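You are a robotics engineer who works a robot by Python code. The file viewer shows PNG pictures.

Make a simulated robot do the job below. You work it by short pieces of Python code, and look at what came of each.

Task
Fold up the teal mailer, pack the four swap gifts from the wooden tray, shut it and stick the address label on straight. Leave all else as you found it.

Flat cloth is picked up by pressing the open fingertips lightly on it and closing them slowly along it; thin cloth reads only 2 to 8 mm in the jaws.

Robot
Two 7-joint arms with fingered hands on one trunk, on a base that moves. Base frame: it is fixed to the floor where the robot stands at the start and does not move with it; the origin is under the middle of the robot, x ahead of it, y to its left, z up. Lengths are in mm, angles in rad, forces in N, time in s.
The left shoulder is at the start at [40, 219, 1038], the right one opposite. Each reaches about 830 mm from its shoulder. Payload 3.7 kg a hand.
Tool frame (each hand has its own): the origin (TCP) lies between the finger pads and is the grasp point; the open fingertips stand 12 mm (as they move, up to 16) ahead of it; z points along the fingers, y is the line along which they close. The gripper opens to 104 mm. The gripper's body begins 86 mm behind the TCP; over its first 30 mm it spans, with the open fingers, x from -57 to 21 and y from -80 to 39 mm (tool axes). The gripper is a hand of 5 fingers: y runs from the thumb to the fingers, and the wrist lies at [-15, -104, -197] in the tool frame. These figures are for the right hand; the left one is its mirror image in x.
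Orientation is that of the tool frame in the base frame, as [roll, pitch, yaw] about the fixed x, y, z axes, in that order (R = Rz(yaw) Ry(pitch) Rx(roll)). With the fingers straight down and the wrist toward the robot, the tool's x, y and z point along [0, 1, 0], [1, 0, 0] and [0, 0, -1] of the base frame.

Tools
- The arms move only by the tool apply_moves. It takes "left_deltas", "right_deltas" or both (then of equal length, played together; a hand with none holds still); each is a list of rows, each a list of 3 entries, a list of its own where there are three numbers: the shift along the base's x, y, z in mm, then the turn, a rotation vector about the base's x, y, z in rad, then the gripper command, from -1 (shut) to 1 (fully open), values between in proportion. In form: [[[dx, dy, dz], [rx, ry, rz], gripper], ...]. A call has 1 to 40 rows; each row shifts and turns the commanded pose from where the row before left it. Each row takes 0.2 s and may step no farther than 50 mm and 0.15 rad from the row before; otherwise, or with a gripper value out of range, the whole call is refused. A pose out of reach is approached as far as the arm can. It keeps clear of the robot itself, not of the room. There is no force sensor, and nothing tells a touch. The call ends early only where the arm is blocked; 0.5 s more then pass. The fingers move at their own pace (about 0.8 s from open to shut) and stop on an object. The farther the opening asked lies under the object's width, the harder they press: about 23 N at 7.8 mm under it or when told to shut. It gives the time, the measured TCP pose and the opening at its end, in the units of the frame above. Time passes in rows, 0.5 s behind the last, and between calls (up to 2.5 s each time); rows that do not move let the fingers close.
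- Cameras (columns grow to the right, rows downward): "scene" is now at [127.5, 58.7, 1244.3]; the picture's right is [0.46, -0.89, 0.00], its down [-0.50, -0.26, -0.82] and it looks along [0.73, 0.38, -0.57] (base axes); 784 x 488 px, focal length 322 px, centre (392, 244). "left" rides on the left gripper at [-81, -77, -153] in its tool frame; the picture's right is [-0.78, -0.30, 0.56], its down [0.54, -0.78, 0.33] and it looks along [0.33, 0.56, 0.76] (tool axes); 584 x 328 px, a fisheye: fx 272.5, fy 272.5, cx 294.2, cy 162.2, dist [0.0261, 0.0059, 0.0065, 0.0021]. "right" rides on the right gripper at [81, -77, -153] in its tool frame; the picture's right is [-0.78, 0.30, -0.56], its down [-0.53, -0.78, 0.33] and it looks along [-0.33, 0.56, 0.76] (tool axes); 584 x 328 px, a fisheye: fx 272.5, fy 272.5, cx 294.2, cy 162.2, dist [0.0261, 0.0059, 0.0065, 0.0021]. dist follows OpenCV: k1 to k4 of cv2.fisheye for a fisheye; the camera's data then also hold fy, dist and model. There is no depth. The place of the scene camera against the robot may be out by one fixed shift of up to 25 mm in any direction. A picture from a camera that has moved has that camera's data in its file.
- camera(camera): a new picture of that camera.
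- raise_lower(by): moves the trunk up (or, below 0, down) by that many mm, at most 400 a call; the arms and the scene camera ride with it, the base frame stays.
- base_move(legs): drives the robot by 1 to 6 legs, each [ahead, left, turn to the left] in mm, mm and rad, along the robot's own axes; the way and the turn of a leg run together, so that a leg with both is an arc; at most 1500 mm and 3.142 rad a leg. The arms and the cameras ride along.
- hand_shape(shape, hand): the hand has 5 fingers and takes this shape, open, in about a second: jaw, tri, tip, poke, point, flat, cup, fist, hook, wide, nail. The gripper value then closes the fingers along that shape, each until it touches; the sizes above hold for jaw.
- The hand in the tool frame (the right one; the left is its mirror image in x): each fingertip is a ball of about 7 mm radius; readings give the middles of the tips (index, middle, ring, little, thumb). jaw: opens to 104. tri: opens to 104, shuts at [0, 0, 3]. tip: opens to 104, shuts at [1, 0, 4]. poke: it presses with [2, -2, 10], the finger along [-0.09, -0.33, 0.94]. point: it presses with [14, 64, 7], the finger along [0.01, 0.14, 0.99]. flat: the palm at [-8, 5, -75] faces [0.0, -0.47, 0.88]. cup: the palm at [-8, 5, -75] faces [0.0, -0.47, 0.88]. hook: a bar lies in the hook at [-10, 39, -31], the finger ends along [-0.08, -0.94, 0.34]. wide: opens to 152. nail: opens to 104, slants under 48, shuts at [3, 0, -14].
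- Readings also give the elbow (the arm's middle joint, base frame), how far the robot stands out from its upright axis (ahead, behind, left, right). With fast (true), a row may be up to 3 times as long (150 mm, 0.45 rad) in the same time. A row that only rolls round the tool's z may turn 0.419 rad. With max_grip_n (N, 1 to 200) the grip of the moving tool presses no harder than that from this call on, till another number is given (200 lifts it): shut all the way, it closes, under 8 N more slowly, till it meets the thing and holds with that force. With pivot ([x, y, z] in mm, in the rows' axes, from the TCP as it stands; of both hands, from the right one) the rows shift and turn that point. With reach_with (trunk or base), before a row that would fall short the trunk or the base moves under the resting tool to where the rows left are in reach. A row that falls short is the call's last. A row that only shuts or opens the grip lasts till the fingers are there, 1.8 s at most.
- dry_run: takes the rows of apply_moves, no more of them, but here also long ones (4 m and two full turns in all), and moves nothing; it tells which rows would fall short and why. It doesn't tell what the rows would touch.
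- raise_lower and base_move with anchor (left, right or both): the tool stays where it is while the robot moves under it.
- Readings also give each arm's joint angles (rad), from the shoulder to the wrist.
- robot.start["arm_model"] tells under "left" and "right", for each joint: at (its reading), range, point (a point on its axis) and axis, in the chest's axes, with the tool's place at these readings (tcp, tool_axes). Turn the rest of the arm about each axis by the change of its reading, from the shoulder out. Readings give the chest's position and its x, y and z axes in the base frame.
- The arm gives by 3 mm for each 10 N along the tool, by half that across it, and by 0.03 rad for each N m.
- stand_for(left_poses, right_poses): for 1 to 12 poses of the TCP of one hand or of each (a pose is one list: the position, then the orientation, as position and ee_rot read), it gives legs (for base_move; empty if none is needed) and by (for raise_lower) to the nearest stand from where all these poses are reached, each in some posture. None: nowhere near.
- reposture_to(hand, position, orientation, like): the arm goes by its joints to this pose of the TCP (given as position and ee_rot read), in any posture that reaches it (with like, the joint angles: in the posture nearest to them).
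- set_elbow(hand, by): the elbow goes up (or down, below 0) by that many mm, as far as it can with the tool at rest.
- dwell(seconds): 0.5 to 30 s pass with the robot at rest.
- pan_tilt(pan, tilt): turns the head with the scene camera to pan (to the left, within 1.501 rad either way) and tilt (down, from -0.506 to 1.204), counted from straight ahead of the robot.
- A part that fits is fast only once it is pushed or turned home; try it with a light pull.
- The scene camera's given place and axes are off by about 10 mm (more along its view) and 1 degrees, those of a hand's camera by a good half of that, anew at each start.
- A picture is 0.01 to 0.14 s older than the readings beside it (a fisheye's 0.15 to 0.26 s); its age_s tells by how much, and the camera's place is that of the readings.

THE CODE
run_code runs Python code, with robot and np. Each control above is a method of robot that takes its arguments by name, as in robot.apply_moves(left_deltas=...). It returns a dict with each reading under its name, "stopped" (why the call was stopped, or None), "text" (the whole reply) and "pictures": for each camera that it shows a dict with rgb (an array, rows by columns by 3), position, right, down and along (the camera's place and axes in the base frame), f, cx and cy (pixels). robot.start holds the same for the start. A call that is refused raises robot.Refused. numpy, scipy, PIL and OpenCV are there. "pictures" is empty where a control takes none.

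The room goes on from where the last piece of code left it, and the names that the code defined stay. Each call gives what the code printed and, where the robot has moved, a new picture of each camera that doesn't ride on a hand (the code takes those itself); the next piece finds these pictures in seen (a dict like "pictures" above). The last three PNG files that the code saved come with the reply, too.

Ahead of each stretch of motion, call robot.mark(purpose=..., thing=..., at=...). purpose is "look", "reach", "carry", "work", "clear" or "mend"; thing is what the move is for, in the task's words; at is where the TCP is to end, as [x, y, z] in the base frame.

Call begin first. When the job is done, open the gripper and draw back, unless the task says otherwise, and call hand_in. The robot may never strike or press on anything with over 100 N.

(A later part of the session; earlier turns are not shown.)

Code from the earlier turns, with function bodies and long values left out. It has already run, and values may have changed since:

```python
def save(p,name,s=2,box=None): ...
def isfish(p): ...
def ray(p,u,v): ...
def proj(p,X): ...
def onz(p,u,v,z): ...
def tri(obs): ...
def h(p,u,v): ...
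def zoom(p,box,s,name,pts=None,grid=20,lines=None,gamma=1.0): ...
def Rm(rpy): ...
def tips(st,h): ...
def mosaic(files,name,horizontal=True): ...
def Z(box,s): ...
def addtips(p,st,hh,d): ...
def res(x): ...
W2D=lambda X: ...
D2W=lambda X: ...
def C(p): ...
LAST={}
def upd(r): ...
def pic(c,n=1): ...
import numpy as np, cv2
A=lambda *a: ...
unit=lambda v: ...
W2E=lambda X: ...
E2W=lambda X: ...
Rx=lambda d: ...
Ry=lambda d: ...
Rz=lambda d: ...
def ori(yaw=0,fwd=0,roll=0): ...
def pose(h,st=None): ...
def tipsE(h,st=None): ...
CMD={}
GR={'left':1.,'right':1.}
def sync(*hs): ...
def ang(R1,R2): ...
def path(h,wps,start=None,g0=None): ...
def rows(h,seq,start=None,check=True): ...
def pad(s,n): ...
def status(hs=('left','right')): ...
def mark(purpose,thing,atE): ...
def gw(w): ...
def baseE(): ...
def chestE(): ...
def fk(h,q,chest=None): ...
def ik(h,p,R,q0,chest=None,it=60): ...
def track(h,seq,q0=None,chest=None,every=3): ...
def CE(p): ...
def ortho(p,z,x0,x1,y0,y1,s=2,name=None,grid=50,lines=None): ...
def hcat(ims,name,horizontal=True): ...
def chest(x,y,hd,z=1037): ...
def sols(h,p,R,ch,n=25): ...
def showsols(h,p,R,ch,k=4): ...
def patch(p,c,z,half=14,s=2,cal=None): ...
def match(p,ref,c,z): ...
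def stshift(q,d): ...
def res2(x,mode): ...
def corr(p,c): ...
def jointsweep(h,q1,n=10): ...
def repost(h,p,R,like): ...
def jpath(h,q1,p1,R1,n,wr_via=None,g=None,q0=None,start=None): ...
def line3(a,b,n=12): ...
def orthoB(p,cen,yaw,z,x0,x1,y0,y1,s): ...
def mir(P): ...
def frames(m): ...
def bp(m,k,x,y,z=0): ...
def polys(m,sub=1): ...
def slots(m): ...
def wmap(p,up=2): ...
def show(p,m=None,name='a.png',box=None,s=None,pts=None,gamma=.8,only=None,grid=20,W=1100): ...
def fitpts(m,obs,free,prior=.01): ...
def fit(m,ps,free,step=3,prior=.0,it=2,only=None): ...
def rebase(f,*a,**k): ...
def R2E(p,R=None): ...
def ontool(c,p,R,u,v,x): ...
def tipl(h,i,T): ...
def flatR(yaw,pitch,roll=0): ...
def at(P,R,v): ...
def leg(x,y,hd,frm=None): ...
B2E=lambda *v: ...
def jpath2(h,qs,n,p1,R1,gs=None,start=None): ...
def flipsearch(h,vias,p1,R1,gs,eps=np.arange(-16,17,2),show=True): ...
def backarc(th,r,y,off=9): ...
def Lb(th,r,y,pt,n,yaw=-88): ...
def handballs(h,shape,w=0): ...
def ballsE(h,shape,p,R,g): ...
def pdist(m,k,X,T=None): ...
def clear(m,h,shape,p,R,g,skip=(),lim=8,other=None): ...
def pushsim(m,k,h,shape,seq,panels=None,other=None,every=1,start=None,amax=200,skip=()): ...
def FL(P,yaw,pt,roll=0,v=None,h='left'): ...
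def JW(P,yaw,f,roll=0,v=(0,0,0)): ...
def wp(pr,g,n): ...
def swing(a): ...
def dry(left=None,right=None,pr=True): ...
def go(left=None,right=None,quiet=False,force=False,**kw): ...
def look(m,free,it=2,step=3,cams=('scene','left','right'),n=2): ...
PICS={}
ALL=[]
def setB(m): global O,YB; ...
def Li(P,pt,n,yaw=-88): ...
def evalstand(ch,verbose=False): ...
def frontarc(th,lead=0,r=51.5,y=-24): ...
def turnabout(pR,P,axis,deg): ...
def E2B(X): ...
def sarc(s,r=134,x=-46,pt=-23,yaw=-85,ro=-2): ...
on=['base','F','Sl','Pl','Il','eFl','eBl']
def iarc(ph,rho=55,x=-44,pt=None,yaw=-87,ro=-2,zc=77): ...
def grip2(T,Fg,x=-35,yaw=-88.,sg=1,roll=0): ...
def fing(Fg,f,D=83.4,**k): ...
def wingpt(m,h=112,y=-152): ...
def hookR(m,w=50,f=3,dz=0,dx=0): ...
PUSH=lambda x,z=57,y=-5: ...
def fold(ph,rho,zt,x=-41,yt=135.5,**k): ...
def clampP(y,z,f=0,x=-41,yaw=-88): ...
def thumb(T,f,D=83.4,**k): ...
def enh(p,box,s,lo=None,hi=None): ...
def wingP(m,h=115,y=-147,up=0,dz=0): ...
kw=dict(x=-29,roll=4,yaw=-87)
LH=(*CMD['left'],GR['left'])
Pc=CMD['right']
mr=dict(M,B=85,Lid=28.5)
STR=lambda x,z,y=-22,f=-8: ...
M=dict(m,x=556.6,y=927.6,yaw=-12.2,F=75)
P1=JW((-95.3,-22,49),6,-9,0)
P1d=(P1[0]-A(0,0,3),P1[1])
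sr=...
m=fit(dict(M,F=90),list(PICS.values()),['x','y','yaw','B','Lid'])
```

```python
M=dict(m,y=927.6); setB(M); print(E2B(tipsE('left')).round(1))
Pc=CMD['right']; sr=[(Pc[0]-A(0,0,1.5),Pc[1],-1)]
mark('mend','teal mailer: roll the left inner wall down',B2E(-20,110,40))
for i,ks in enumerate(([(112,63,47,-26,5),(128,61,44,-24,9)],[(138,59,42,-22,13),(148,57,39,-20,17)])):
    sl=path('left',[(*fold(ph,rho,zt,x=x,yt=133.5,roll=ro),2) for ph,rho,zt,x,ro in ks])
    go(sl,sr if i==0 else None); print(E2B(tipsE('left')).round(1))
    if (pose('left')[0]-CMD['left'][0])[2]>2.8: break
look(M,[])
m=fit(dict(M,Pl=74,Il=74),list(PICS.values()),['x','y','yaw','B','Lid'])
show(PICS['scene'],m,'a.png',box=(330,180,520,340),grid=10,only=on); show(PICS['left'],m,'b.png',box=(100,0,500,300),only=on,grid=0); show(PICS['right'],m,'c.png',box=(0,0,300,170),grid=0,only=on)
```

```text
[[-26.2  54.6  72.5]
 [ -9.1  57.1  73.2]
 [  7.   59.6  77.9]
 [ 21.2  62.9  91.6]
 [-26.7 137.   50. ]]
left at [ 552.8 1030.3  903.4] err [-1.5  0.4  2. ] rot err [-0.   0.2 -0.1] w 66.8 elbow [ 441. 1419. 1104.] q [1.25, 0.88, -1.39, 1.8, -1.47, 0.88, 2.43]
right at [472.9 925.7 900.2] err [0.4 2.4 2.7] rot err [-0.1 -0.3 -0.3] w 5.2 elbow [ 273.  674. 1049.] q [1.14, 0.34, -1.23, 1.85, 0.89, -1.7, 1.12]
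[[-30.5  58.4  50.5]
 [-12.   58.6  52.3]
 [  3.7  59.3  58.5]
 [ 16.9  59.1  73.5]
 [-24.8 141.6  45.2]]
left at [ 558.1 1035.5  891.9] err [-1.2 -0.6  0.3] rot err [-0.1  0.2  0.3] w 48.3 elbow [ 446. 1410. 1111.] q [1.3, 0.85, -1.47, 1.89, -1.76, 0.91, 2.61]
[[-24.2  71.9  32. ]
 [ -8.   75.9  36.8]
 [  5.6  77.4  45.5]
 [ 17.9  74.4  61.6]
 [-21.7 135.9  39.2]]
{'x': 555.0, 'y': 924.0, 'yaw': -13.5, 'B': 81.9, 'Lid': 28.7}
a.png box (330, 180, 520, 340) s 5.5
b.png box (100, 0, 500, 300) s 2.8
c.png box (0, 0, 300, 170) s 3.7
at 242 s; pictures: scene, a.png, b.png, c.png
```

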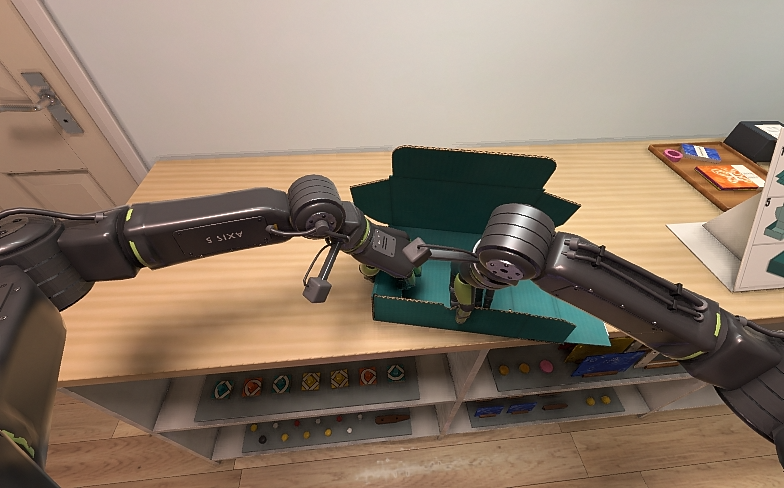

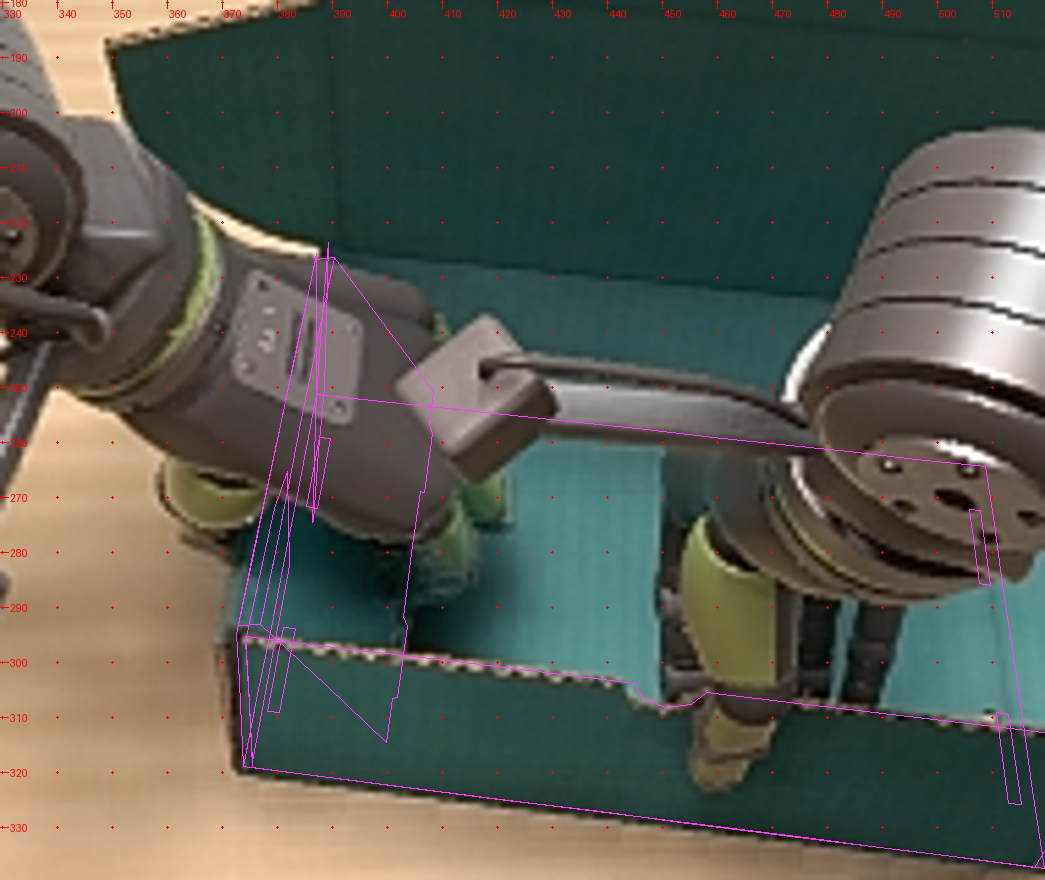

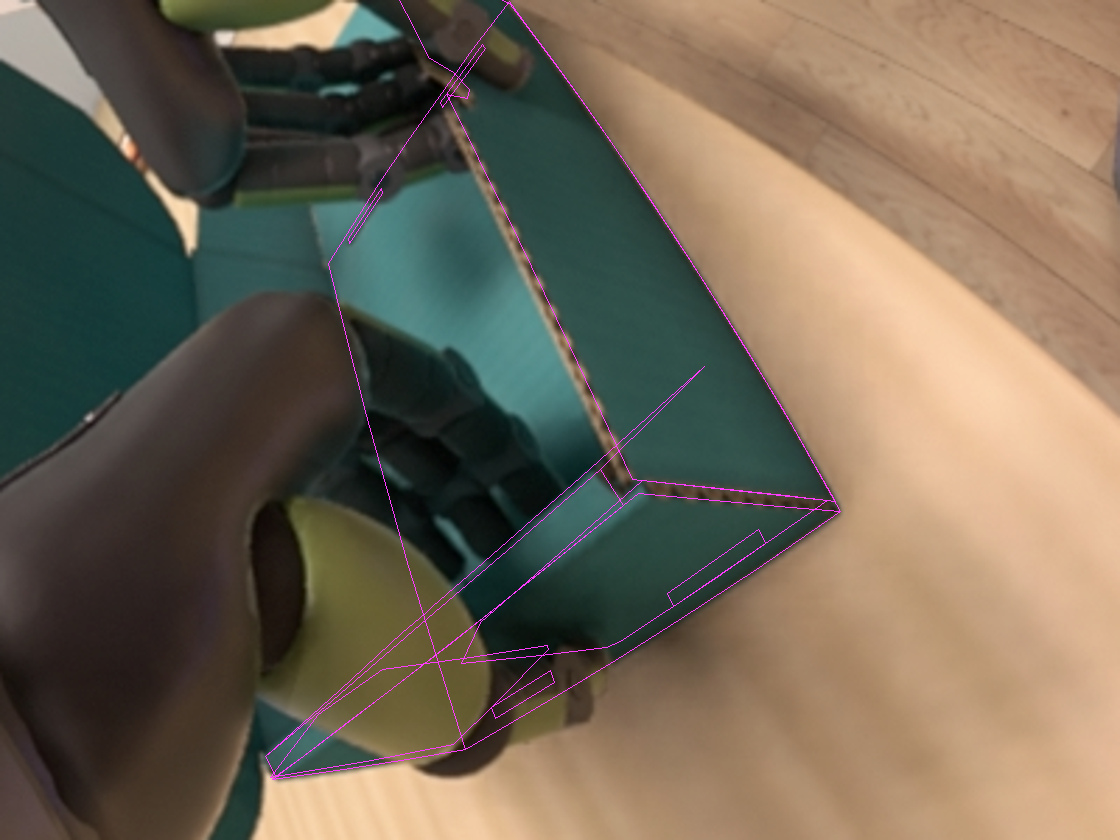

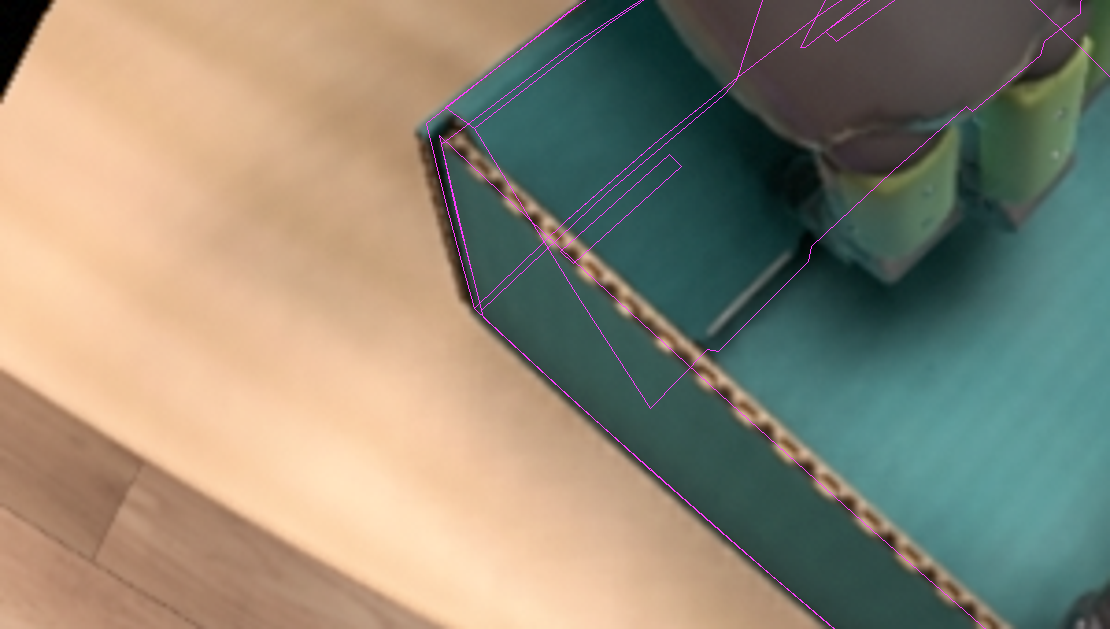

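```python
M=dict(m,x=554.5,y=925.2); setB(M); print(E2B(tipsE('left')).round(1))
def clampP(y,z,f=0,x=-41,yaw=-88,roll=0): return JW((x,y,z),yaw,f,roll)
sl=path('left',[(*clampP(114,35,1,-15,roll=25),gw(32),2),(*clampP(121,32,4,-11,roll=33),gw(18),2),(*clampP(122.3,32,4,-11,roll=33),-1,1),(*clampP(122.3,32,4,-11,roll=33),-1,2)])
track('left',sl,every=2)
print(clear(dict(M,Pl=90,Il=90),'left','jaw',*sl[-1][:2],gw(10),other=('right','jaw',*CMD['right'],-1)))
mark('work','teal mailer: press the left inner wall out against the ears',sl[-1][0])
go(sl,max_grip_n=8)
look(M,[])
print(LAST['left_fingertips'],E2B(tipsE('left')).round(1))
m=fit(dict(M,Pl=90,Il=90),list(PICS.values()),['x','y','yaw','B','Lid'])
show(PICS['scene'],m,'a.png',box=(330,180,520,340),grid=10,only=on); show(PICS['left'],None,'b.png',box=(100,0,500,300),grid=0,gamma=.6); show(PICS['right'],None,'c.png',box=(90,0,290,120),grid=0,gamma=.55)
```

```text
[[-25.4  74.1  32. ]
 [ -9.2  78.1  36.8]
 [  4.4  79.7  45.5]
 [ 16.7  76.8  61.6]
 [-23.2 138.1  39.2]]
1 [ 567. 1040.  887.] elb [ 428. 1436. 1101.] wr [ 520. 1159. 1070.] q [1.21, 0.95, -1.46, 1.96, -1.88, 0.71, 2.57] margin 0.44 j7 
3 [ 572. 1045.  884.] elb [ 411. 1454. 1093.] wr [ 502. 1178. 1050.] q [1.13, 1.02, -1.45, 2.02, -2.09, 0.56, 2.63] margin 0.37 j7 
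5 [ 572. 1047.  884.] elb [ 411. 1455. 1094.] wr [ 503. 1180. 1050.] q [1.13, 1.02, -1.45, 2.02, -2.09, 0.56, 2.63] margin 0.38 j7 
6 [ 572. 1047.  884.] elb [ 411. 1455. 1094.] wr [ 503. 1180. 1050.] q [1.13, 1.02, -1.45, 2.02, -2.09, 0.56, 2.63] margin 0.38 j7 
['eFl-thumb 3', 'eBl-little -2', 'Sl-thumb -0', 'Pl-little 3', 'Il-little -1']
left at [ 571.1 1047.2  884.8] err [-1.3  0.5  0.8] rot err [ 0.4  0.2 -0.2] w 23.8 elbow [ 414. 1455. 1097.] q [1.15, 1.01, -1.47, 2.02, -2.08, 0.57, 2.64]
[[-6.3, 17.7, 3.3], [9.8, 18.2, 3.4], [27.6, 16.7, -0.2], [42.9, 17.7, -11.9], [-0.7, -10.9, 0.9]] [[-15.3 104.3  27.8]
 [ -1.7 104.8  36.4]
 [ 11.2 107.5  48.9]
 [ 17.8 107.9  67.1]
 [-12.8 133.3  31. ]]
{'x': 556.4, 'y': 923.8, 'yaw': -14.2, 'B': 80.5, 'Lid': 29.7}
a.png box (330, 180, 520, 340) s 5.5
b.png box (100, 0, 500, 300) s 2.8
c.png box (90, 0, 290, 120) s 5.5
at 244 s; pictures: scene, a.png, b.png, c.png
```

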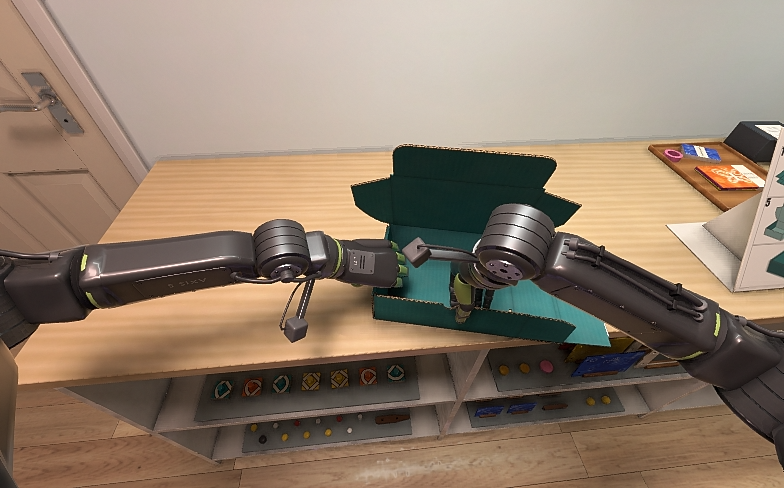

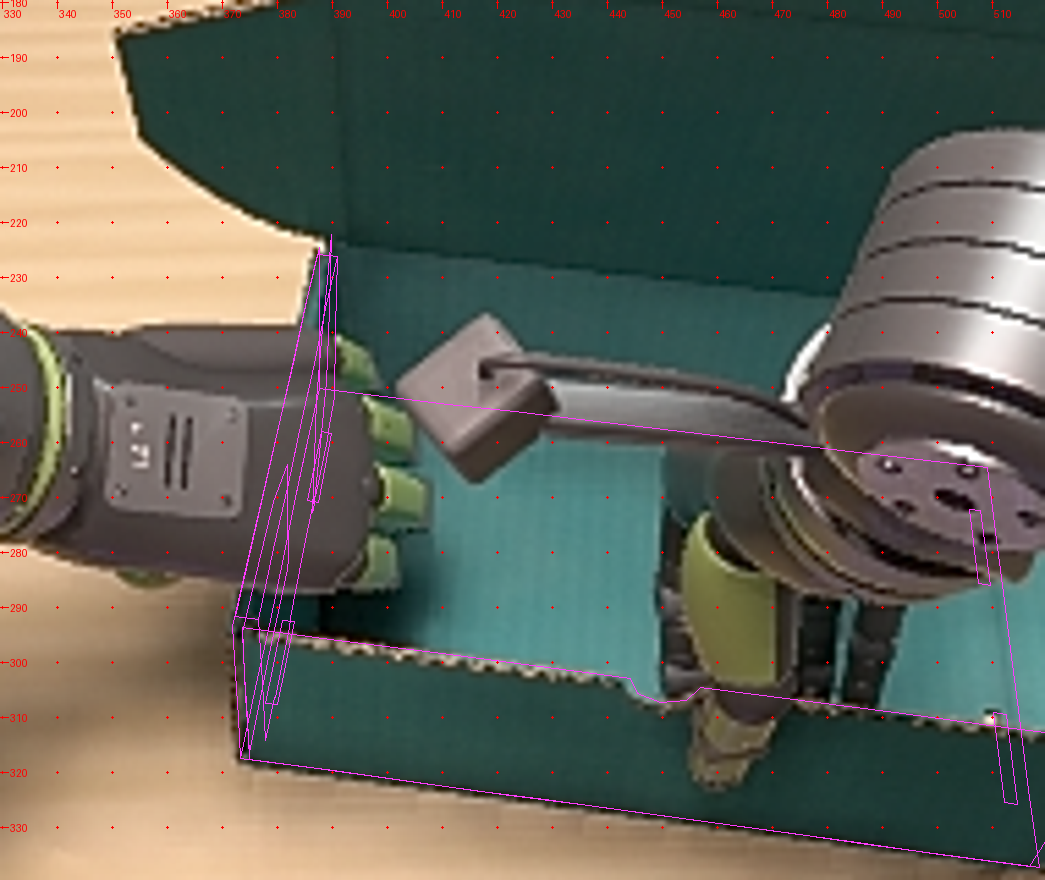

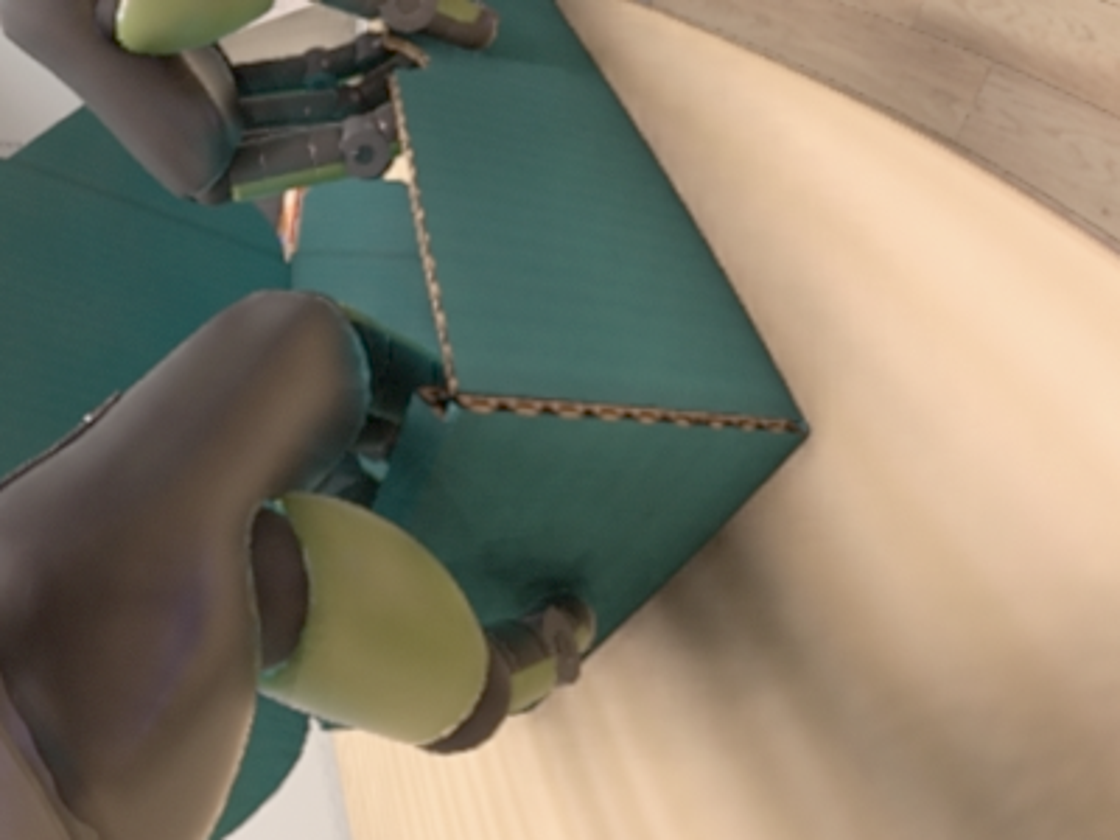

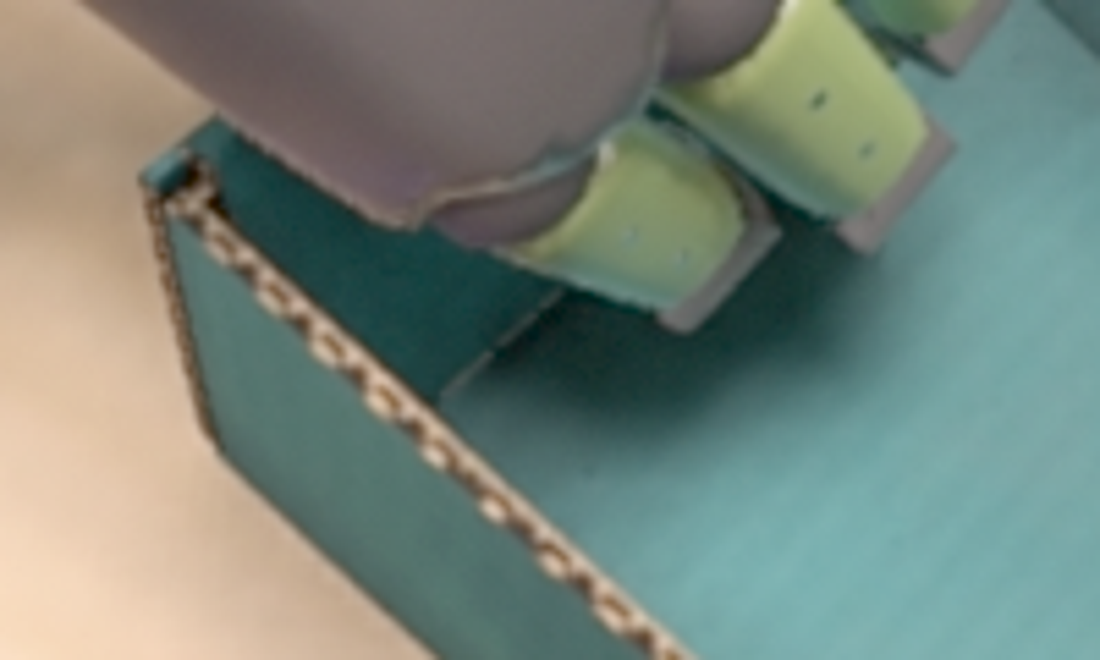

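```python
Pc=CMD['left']
mark('work','teal mailer: press the left inner wall out against the ears',Pc[0])
go([(Pc[0],Pc[1],-1)]*3,max_grip_n=18)
look(M,[])
print(LAST['left_fingertips'],E2B(tipsE('left')).round(1))
show(PICS['left'],None,'b.png',box=(180,90,400,270),grid=0,gamma=.55); show(PICS['right'],None,'c.png',box=(90,0,290,120),grid=0,gamma=.55)
```

```text
left at [ 573.4 1049.1  884.5] err [1.  2.4 0.5] rot err [ 0.7  0.1 -0.3] w 14.5 elbow [ 414. 1455. 1097.] q [1.16, 1.01, -1.47, 2.01, -2.08, 0.57, 2.63]
[[-5.9, 11.7, 1.1], [10.7, 12.5, 3.9], [27.6, 13.6, -0.5], [42.7, 14.8, -12.1], [0.1, -6.7, 1.5]] [[-14.5 112.8  29.1]
 [  0.9 112.9  35.7]
 [ 12.8 112.9  48.6]
 [ 19.2 112.9  66.6]
 [ -9.8 131.5  30.9]]
b.png box (180, 90, 400, 270) s 4.9
c.png box (90, 0, 290, 120) s 5.5
at 245 s; pictures: scene, b.png, c.png
```

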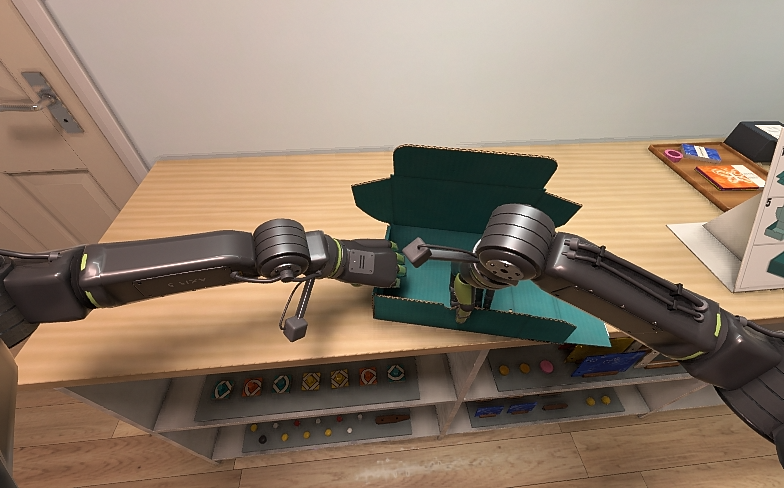

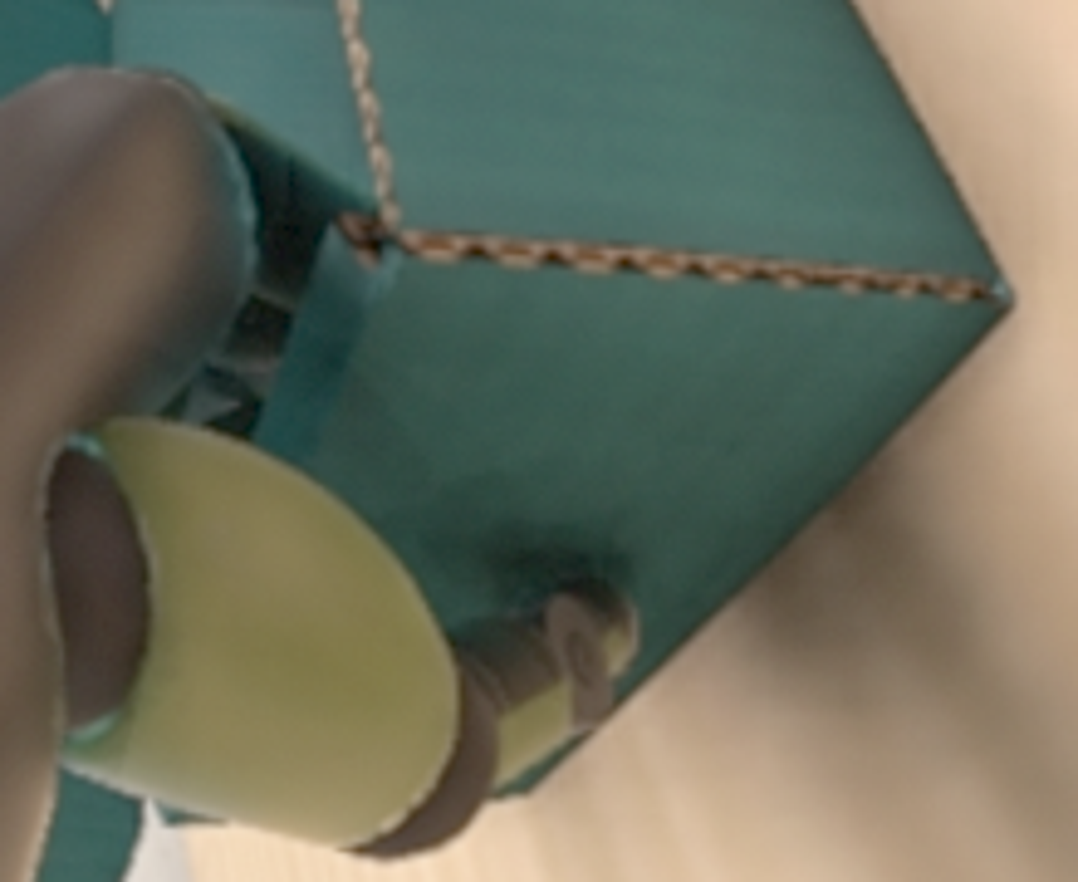

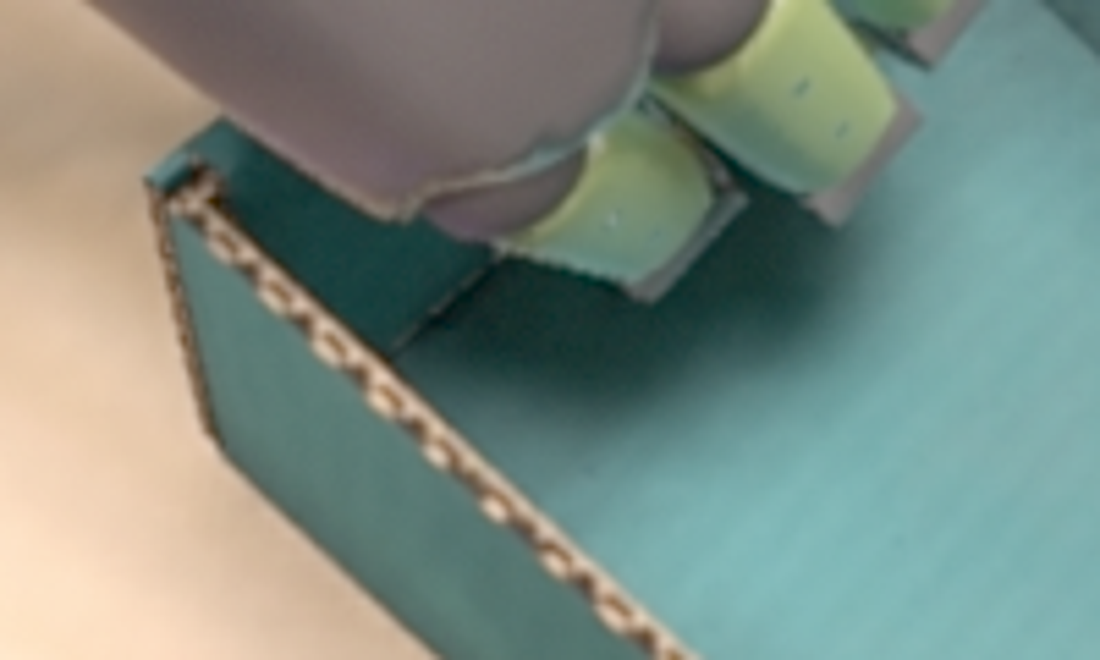

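```python
mark('work','teal mailer: press the top of the left wall down',B2E(-11,124,18))
go(path('left',[(*clampP(124,24,4,-11,roll=33),-1,3)]),max_grip_n=10)
print(E2B(pose('left')[0]).round(1),LAST['left_fingertips'])
look(M,[])
show(PICS['left'],None,'b.png',box=(180,90,400,270),grid=0,gamma=.55); show(PICS['right'],None,'c.png',box=(90,0,290,120),grid=0,gamma=.55)
```

```text
left at [ 571.7 1047.   881.8] err [-1.1 -1.3  5.8] rot err [ 0.  -0.2  0. ] w 13.5 elbow [ 410. 1456. 1094.] q [1.14, 1.01, -1.46, 2.01, -2.1, 0.56, 2.64]
[-11.7 122.5  29.8] [[-5.8, 12.6, 2.9], [10.7, 12.5, 3.9], [27.6, 13.6, -0.5], [42.7, 14.8, -12.1], [-0.4, -8.2, 1.0]]
b.png box (180, 90, 400, 270) s 4.9
c.png box (90, 0, 290, 120) s 5.5
at 246 s; pictures: scene, b.png, c.png
```

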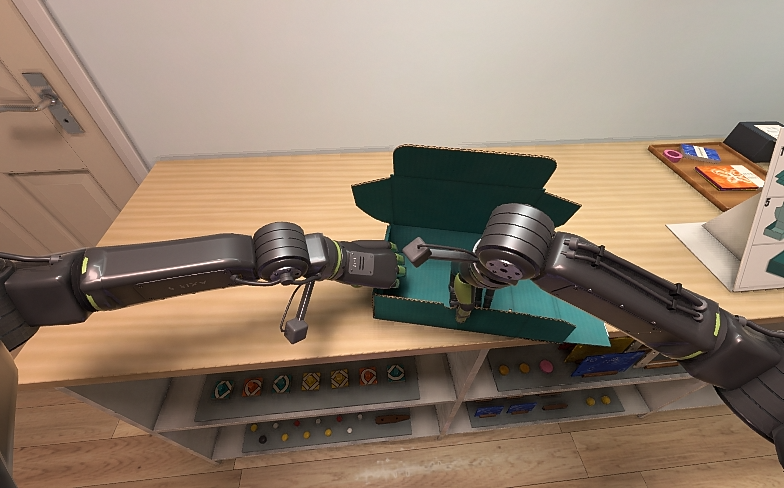

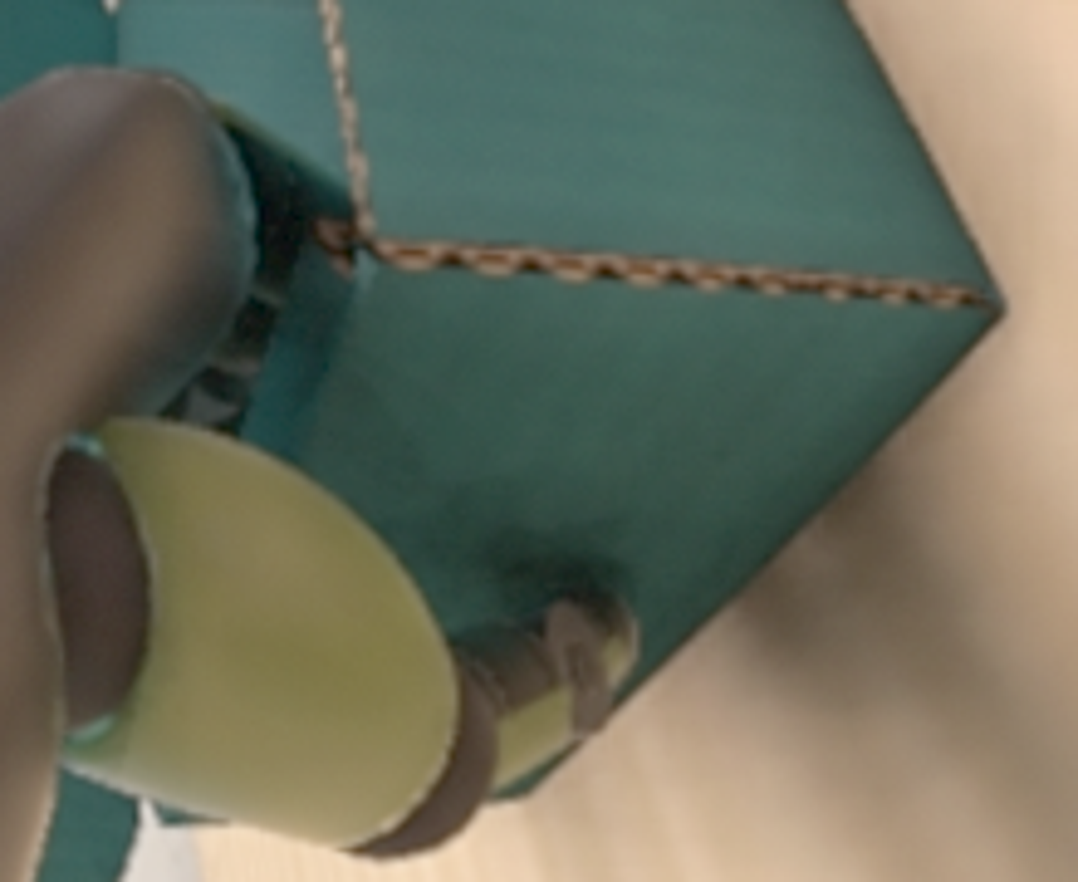

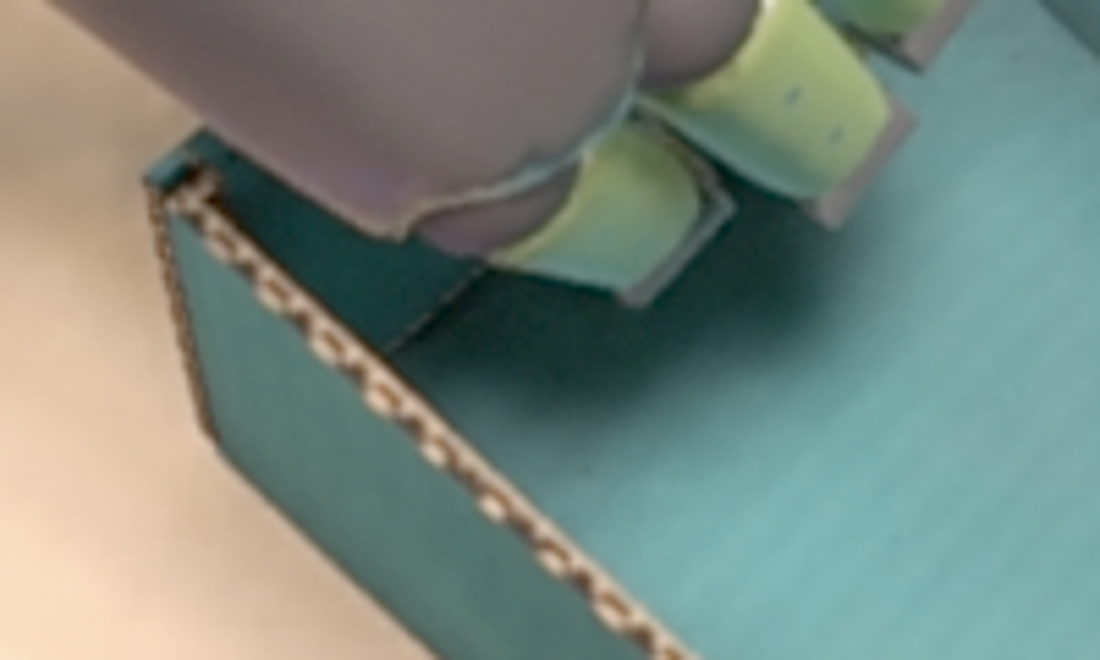

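```python
go(path('left',[(*clampP(123.5,24,4,-11,roll=33),-1,1),(*clampP(123.5,20,4,-11,roll=33),-1,3)]),max_grip_n=5)
print(E2B(pose('left')[0]).round(1),LAST['left_fingertips'])
print([l for l in LAST['text'].split('\n') if not l.startswith(('left','right','chest','trunk','robot','stands','head','time'))])
look(M,[])
show(PICS['left'],None,'b.png',box=(180,90,400,270),grid=0,gamma=.55); show(PICS['right'],None,'c.png',box=(90,0,290,120),grid=0,gamma=.55)
```

```text
left at [ 572.4 1047.8  875.8] err [-0.2 -0.   3.8] rot err [ 0.1 -0.1  0.1] w 14.6 elbow [ 414. 1452. 1088.] q [1.12, 1.01, -1.46, 2.01, -2.12, 0.55, 2.64]
[-11.2 123.4  23.8] [[-6.0, 13.2, 3.0], [11.1, 13.3, 3.6], [27.8, 14.8, -0.2], [42.9, 14.0, -11.6], [0.1, -9.9, 1.9]]
[]
b.png box (180, 90, 400, 270) s 4.9
c.png box (90, 0, 290, 120) s 5.5
at 247 s; pictures: scene, b.png, c.png
```

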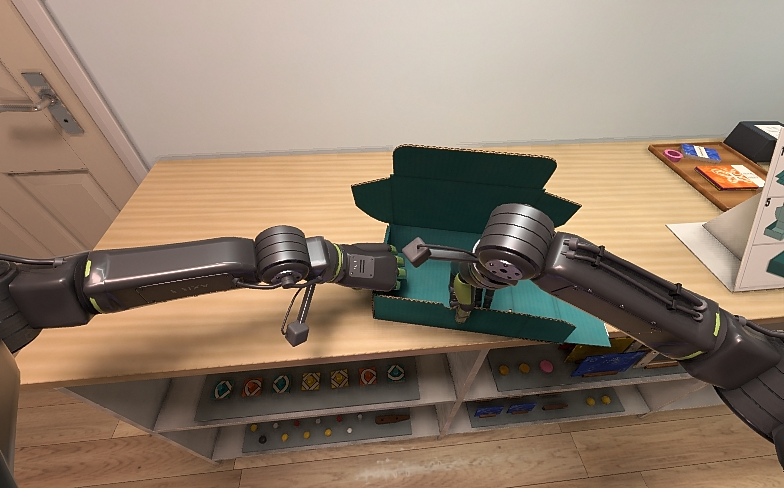

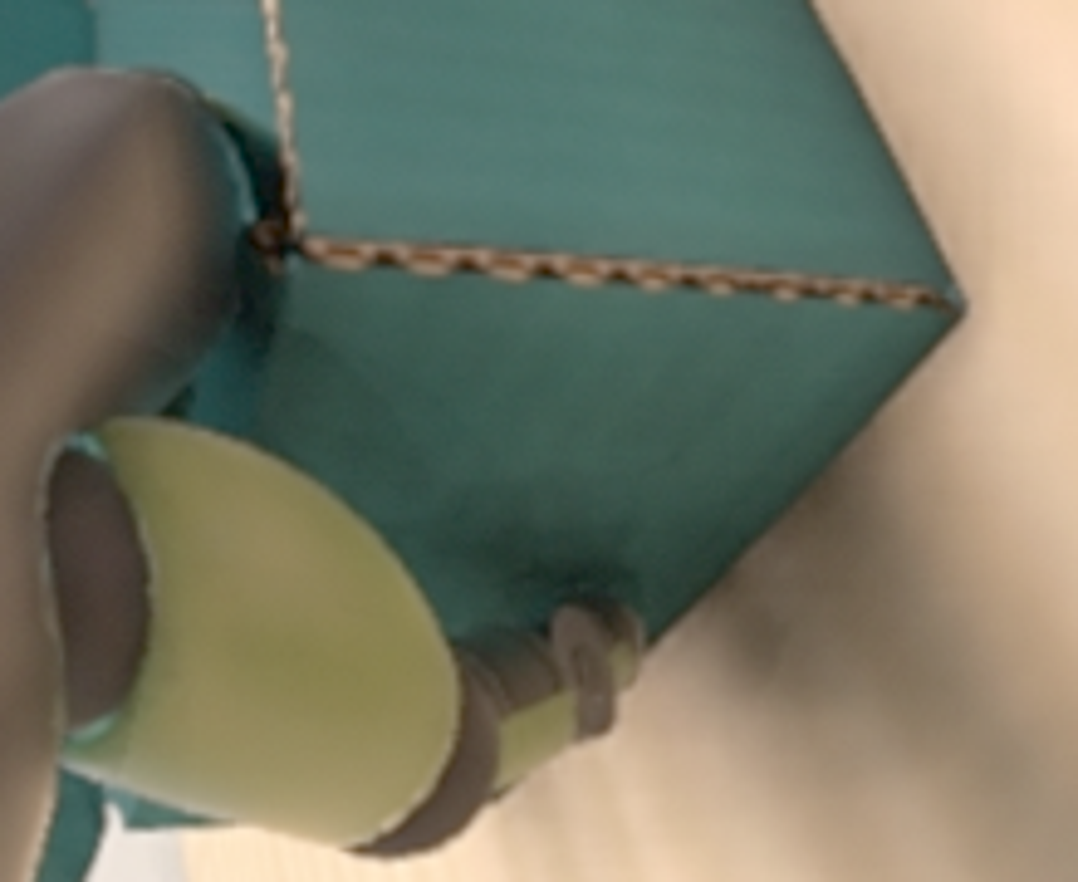

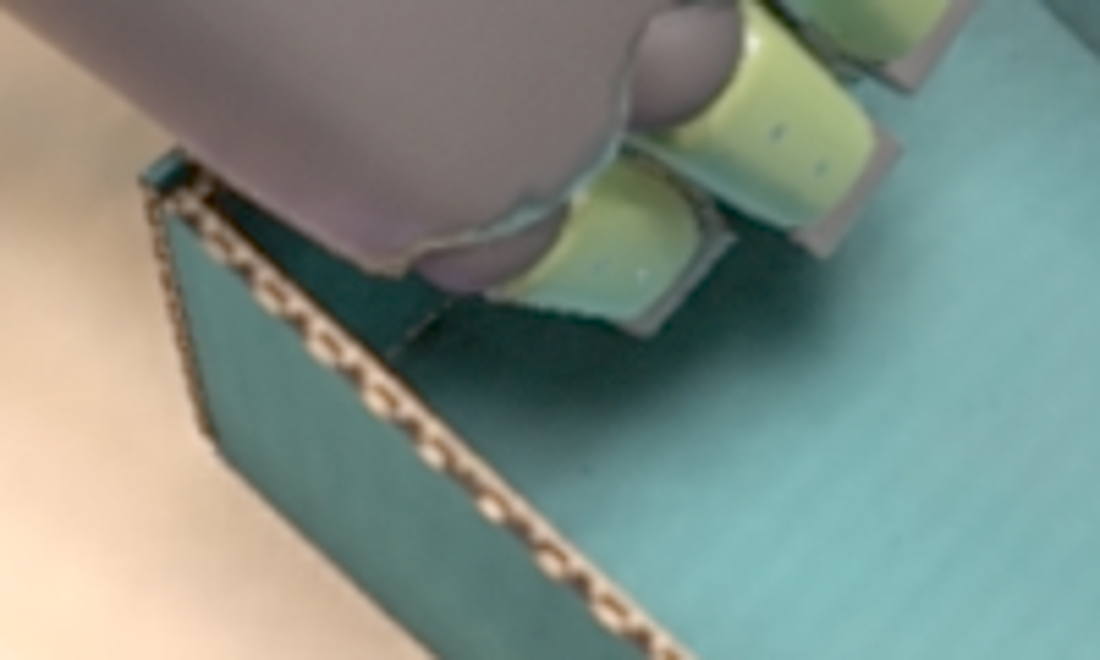

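```python
go(path('left',[(*clampP(123.5,20.5,4,-11,roll=33),-1,1),(*clampP(123.5,17,4,-11,roll=33),-1,2)]),max_grip_n=15)
print(E2B(pose('left')[0]).round(1),LAST['left_fingertips'])
go(path('left',[(*clampP(123.5,13,4,-11,roll=33),-1,3)]),max_grip_n=9)
print(E2B(pose('left')[0]).round(1),LAST['left_fingertips'])
print([l for l in LAST['text'].split('\n') if not l.startswith(('left','right','chest','trunk','robot','stands','head','time'))])
look(M,[])
show(PICS['left'],None,'b.png',box=(180,90,400,270),grid=0,gamma=.55); show(PICS['right'],None,'c.png',box=(90,0,290,120),grid=0,gamma=.55)
hcat([enh(ALL[i][1],(215,120,265,170),10,10,160) for i in(-4,-2,-1)],'a.png')
```

```text
left at [ 572.1 1048.3  875.5] err [-0.6  0.5  6.5] rot err [ 0.1 -0.3 -0. ] w 12.7 elbow [ 414. 1452. 1088.] q [1.12, 1.01, -1.46, 2.0, -2.12, 0.55, 2.64]
[-11.6 123.8  23.5] [[-6.8, 11.6, 2.2], [11.6, 11.6, 2.7], [27.8, 13.7, -0.2], [43.6, 13.7, -12.1], [-0.1, -7.7, 0.4]]
left at [ 572.8 1048.5  872.9] err [0.2 0.6 7.9] rot err [-0.3 -0.3 -0.2] w 13.0 elbow [ 408. 1457. 1091.] q [1.11, 1.01, -1.46, 2.0, -2.12, 0.54, 2.64]
[-11.  124.2  20.9] [[-6.2, 10.4, 3.3], [10.7, 11.7, 3.6], [27.8, 13.7, -0.2], [43.6, 13.7, -12.1], [0.7, -9.5, 0.8]]
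[]
b.png box (180, 90, 400, 270) s 4.9
c.png box (90, 0, 290, 120) s 5.5
at 249 s; pictures: scene, b.png, c.png, a.png
```

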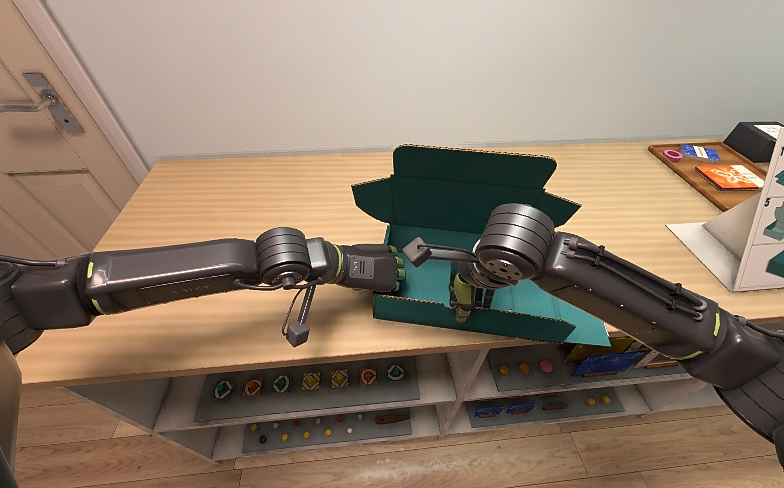

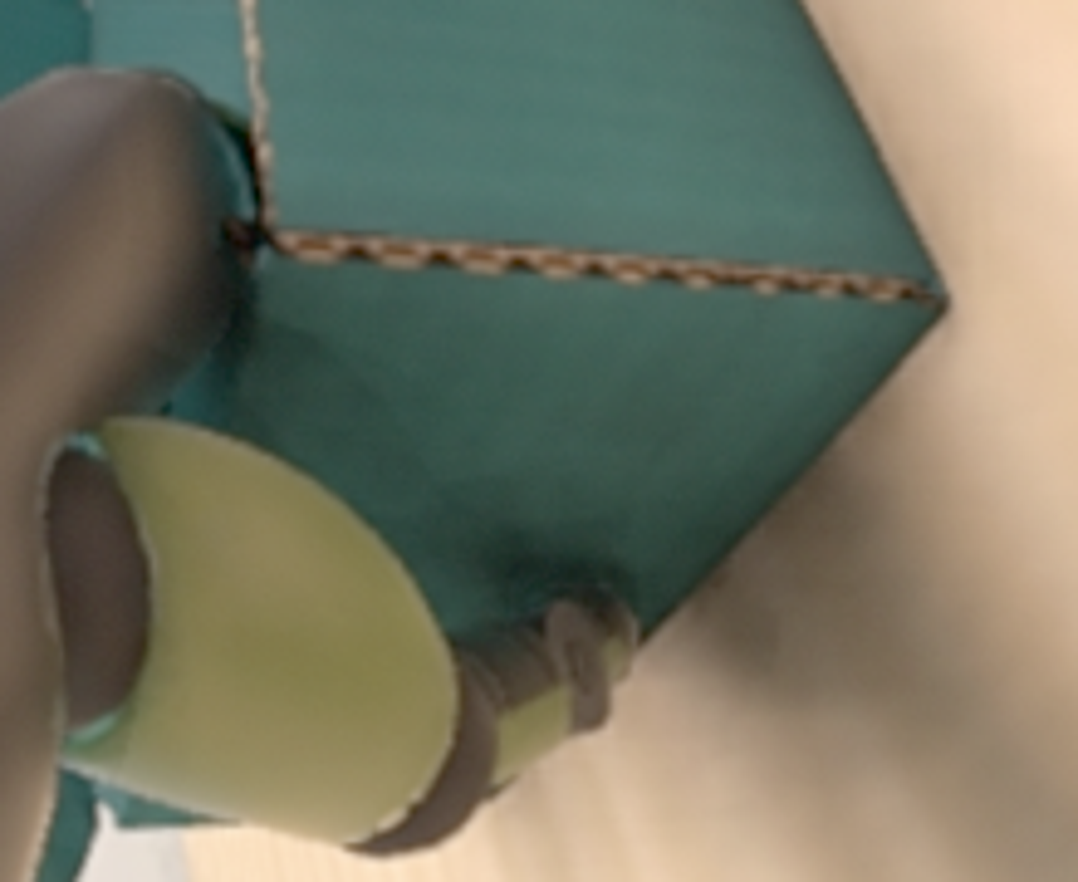

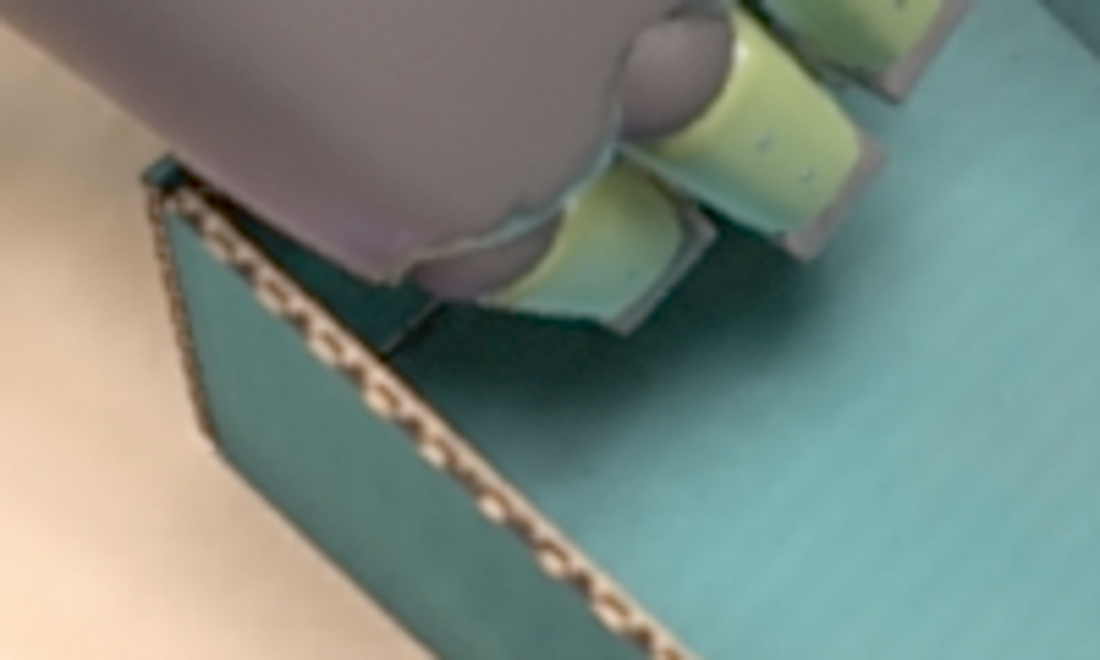

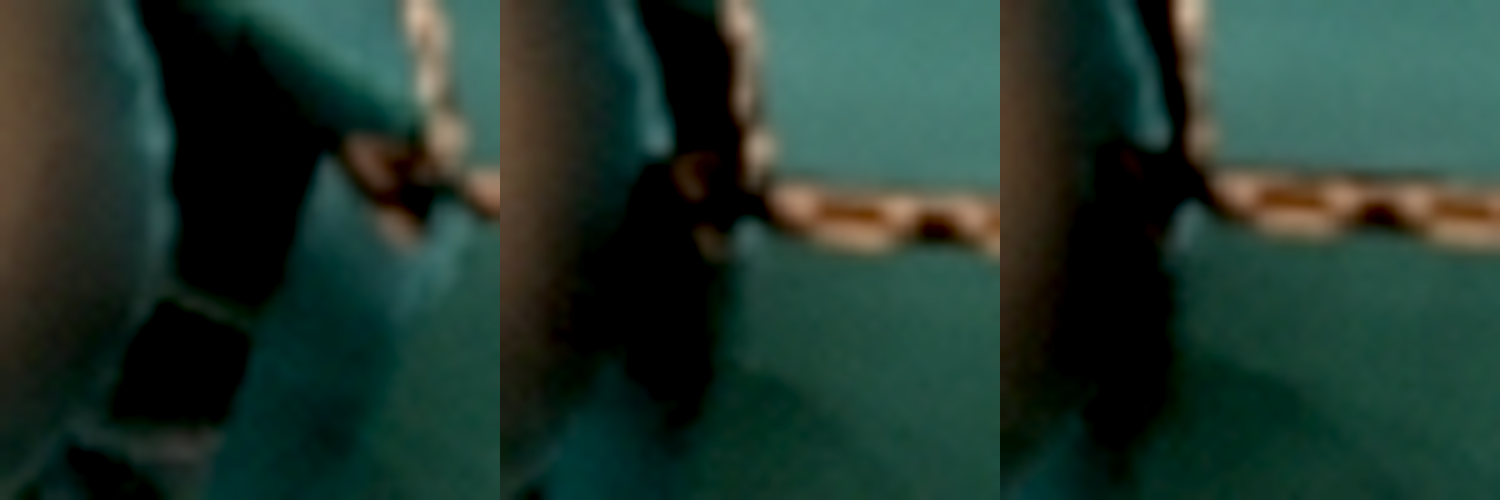

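```python
for i in(-5,-4,-3,-2,-1):
    a=ALL[i][0]['rgb'].astype(float); t=(a[...,1]-a[...,0])
    o=[]
    for u in(420,470,520):
        col=a[135:165,u-4:u+5,0].mean(1); lo,hi=col[-5:].mean(),col[:5].mean(); o.append(135+((col-lo)/(hi-lo)).clip(0,1).sum())
    print(i,np.round(o,2),CE(ALL[i][0])['position'].round(1))
m=fit(dict(M,Pl=75,Il=105),ALL[-1],['x','y','yaw','B','Lid'],it=3)
show(ALL[-1][2],m,'a.png',box=(0,0,584,328),grid=0,gamma=.6)
show(ALL[-1][0],m,'b.png',box=(340,130,620,350),grid=0)
```

```text
-5 [146.6 150.5 154.3] [ 210.7 1068.6 1362.1]
-4 [146.7 150.7 154.7] [ 211.4 1069.2 1362.1]
-3 [146.8 150.6 154.5] [ 209.6 1069.1 1362.3]
-2 [146.8 150.6 154.6] [ 210.6 1068.6 1362.2]
-1 [146.6 150.6 154.5] [ 209.3 1069.1 1362.3]
{'x': 555.3, 'y': 924.1, 'yaw': -14.4, 'B': 80.8, 'Lid': 29.1}
a.png box (0, 0, 584, 328) s 1.9
b.png box (340, 130, 620, 350) s 3.9
at 249 s; pictures: a.png, b.png
```

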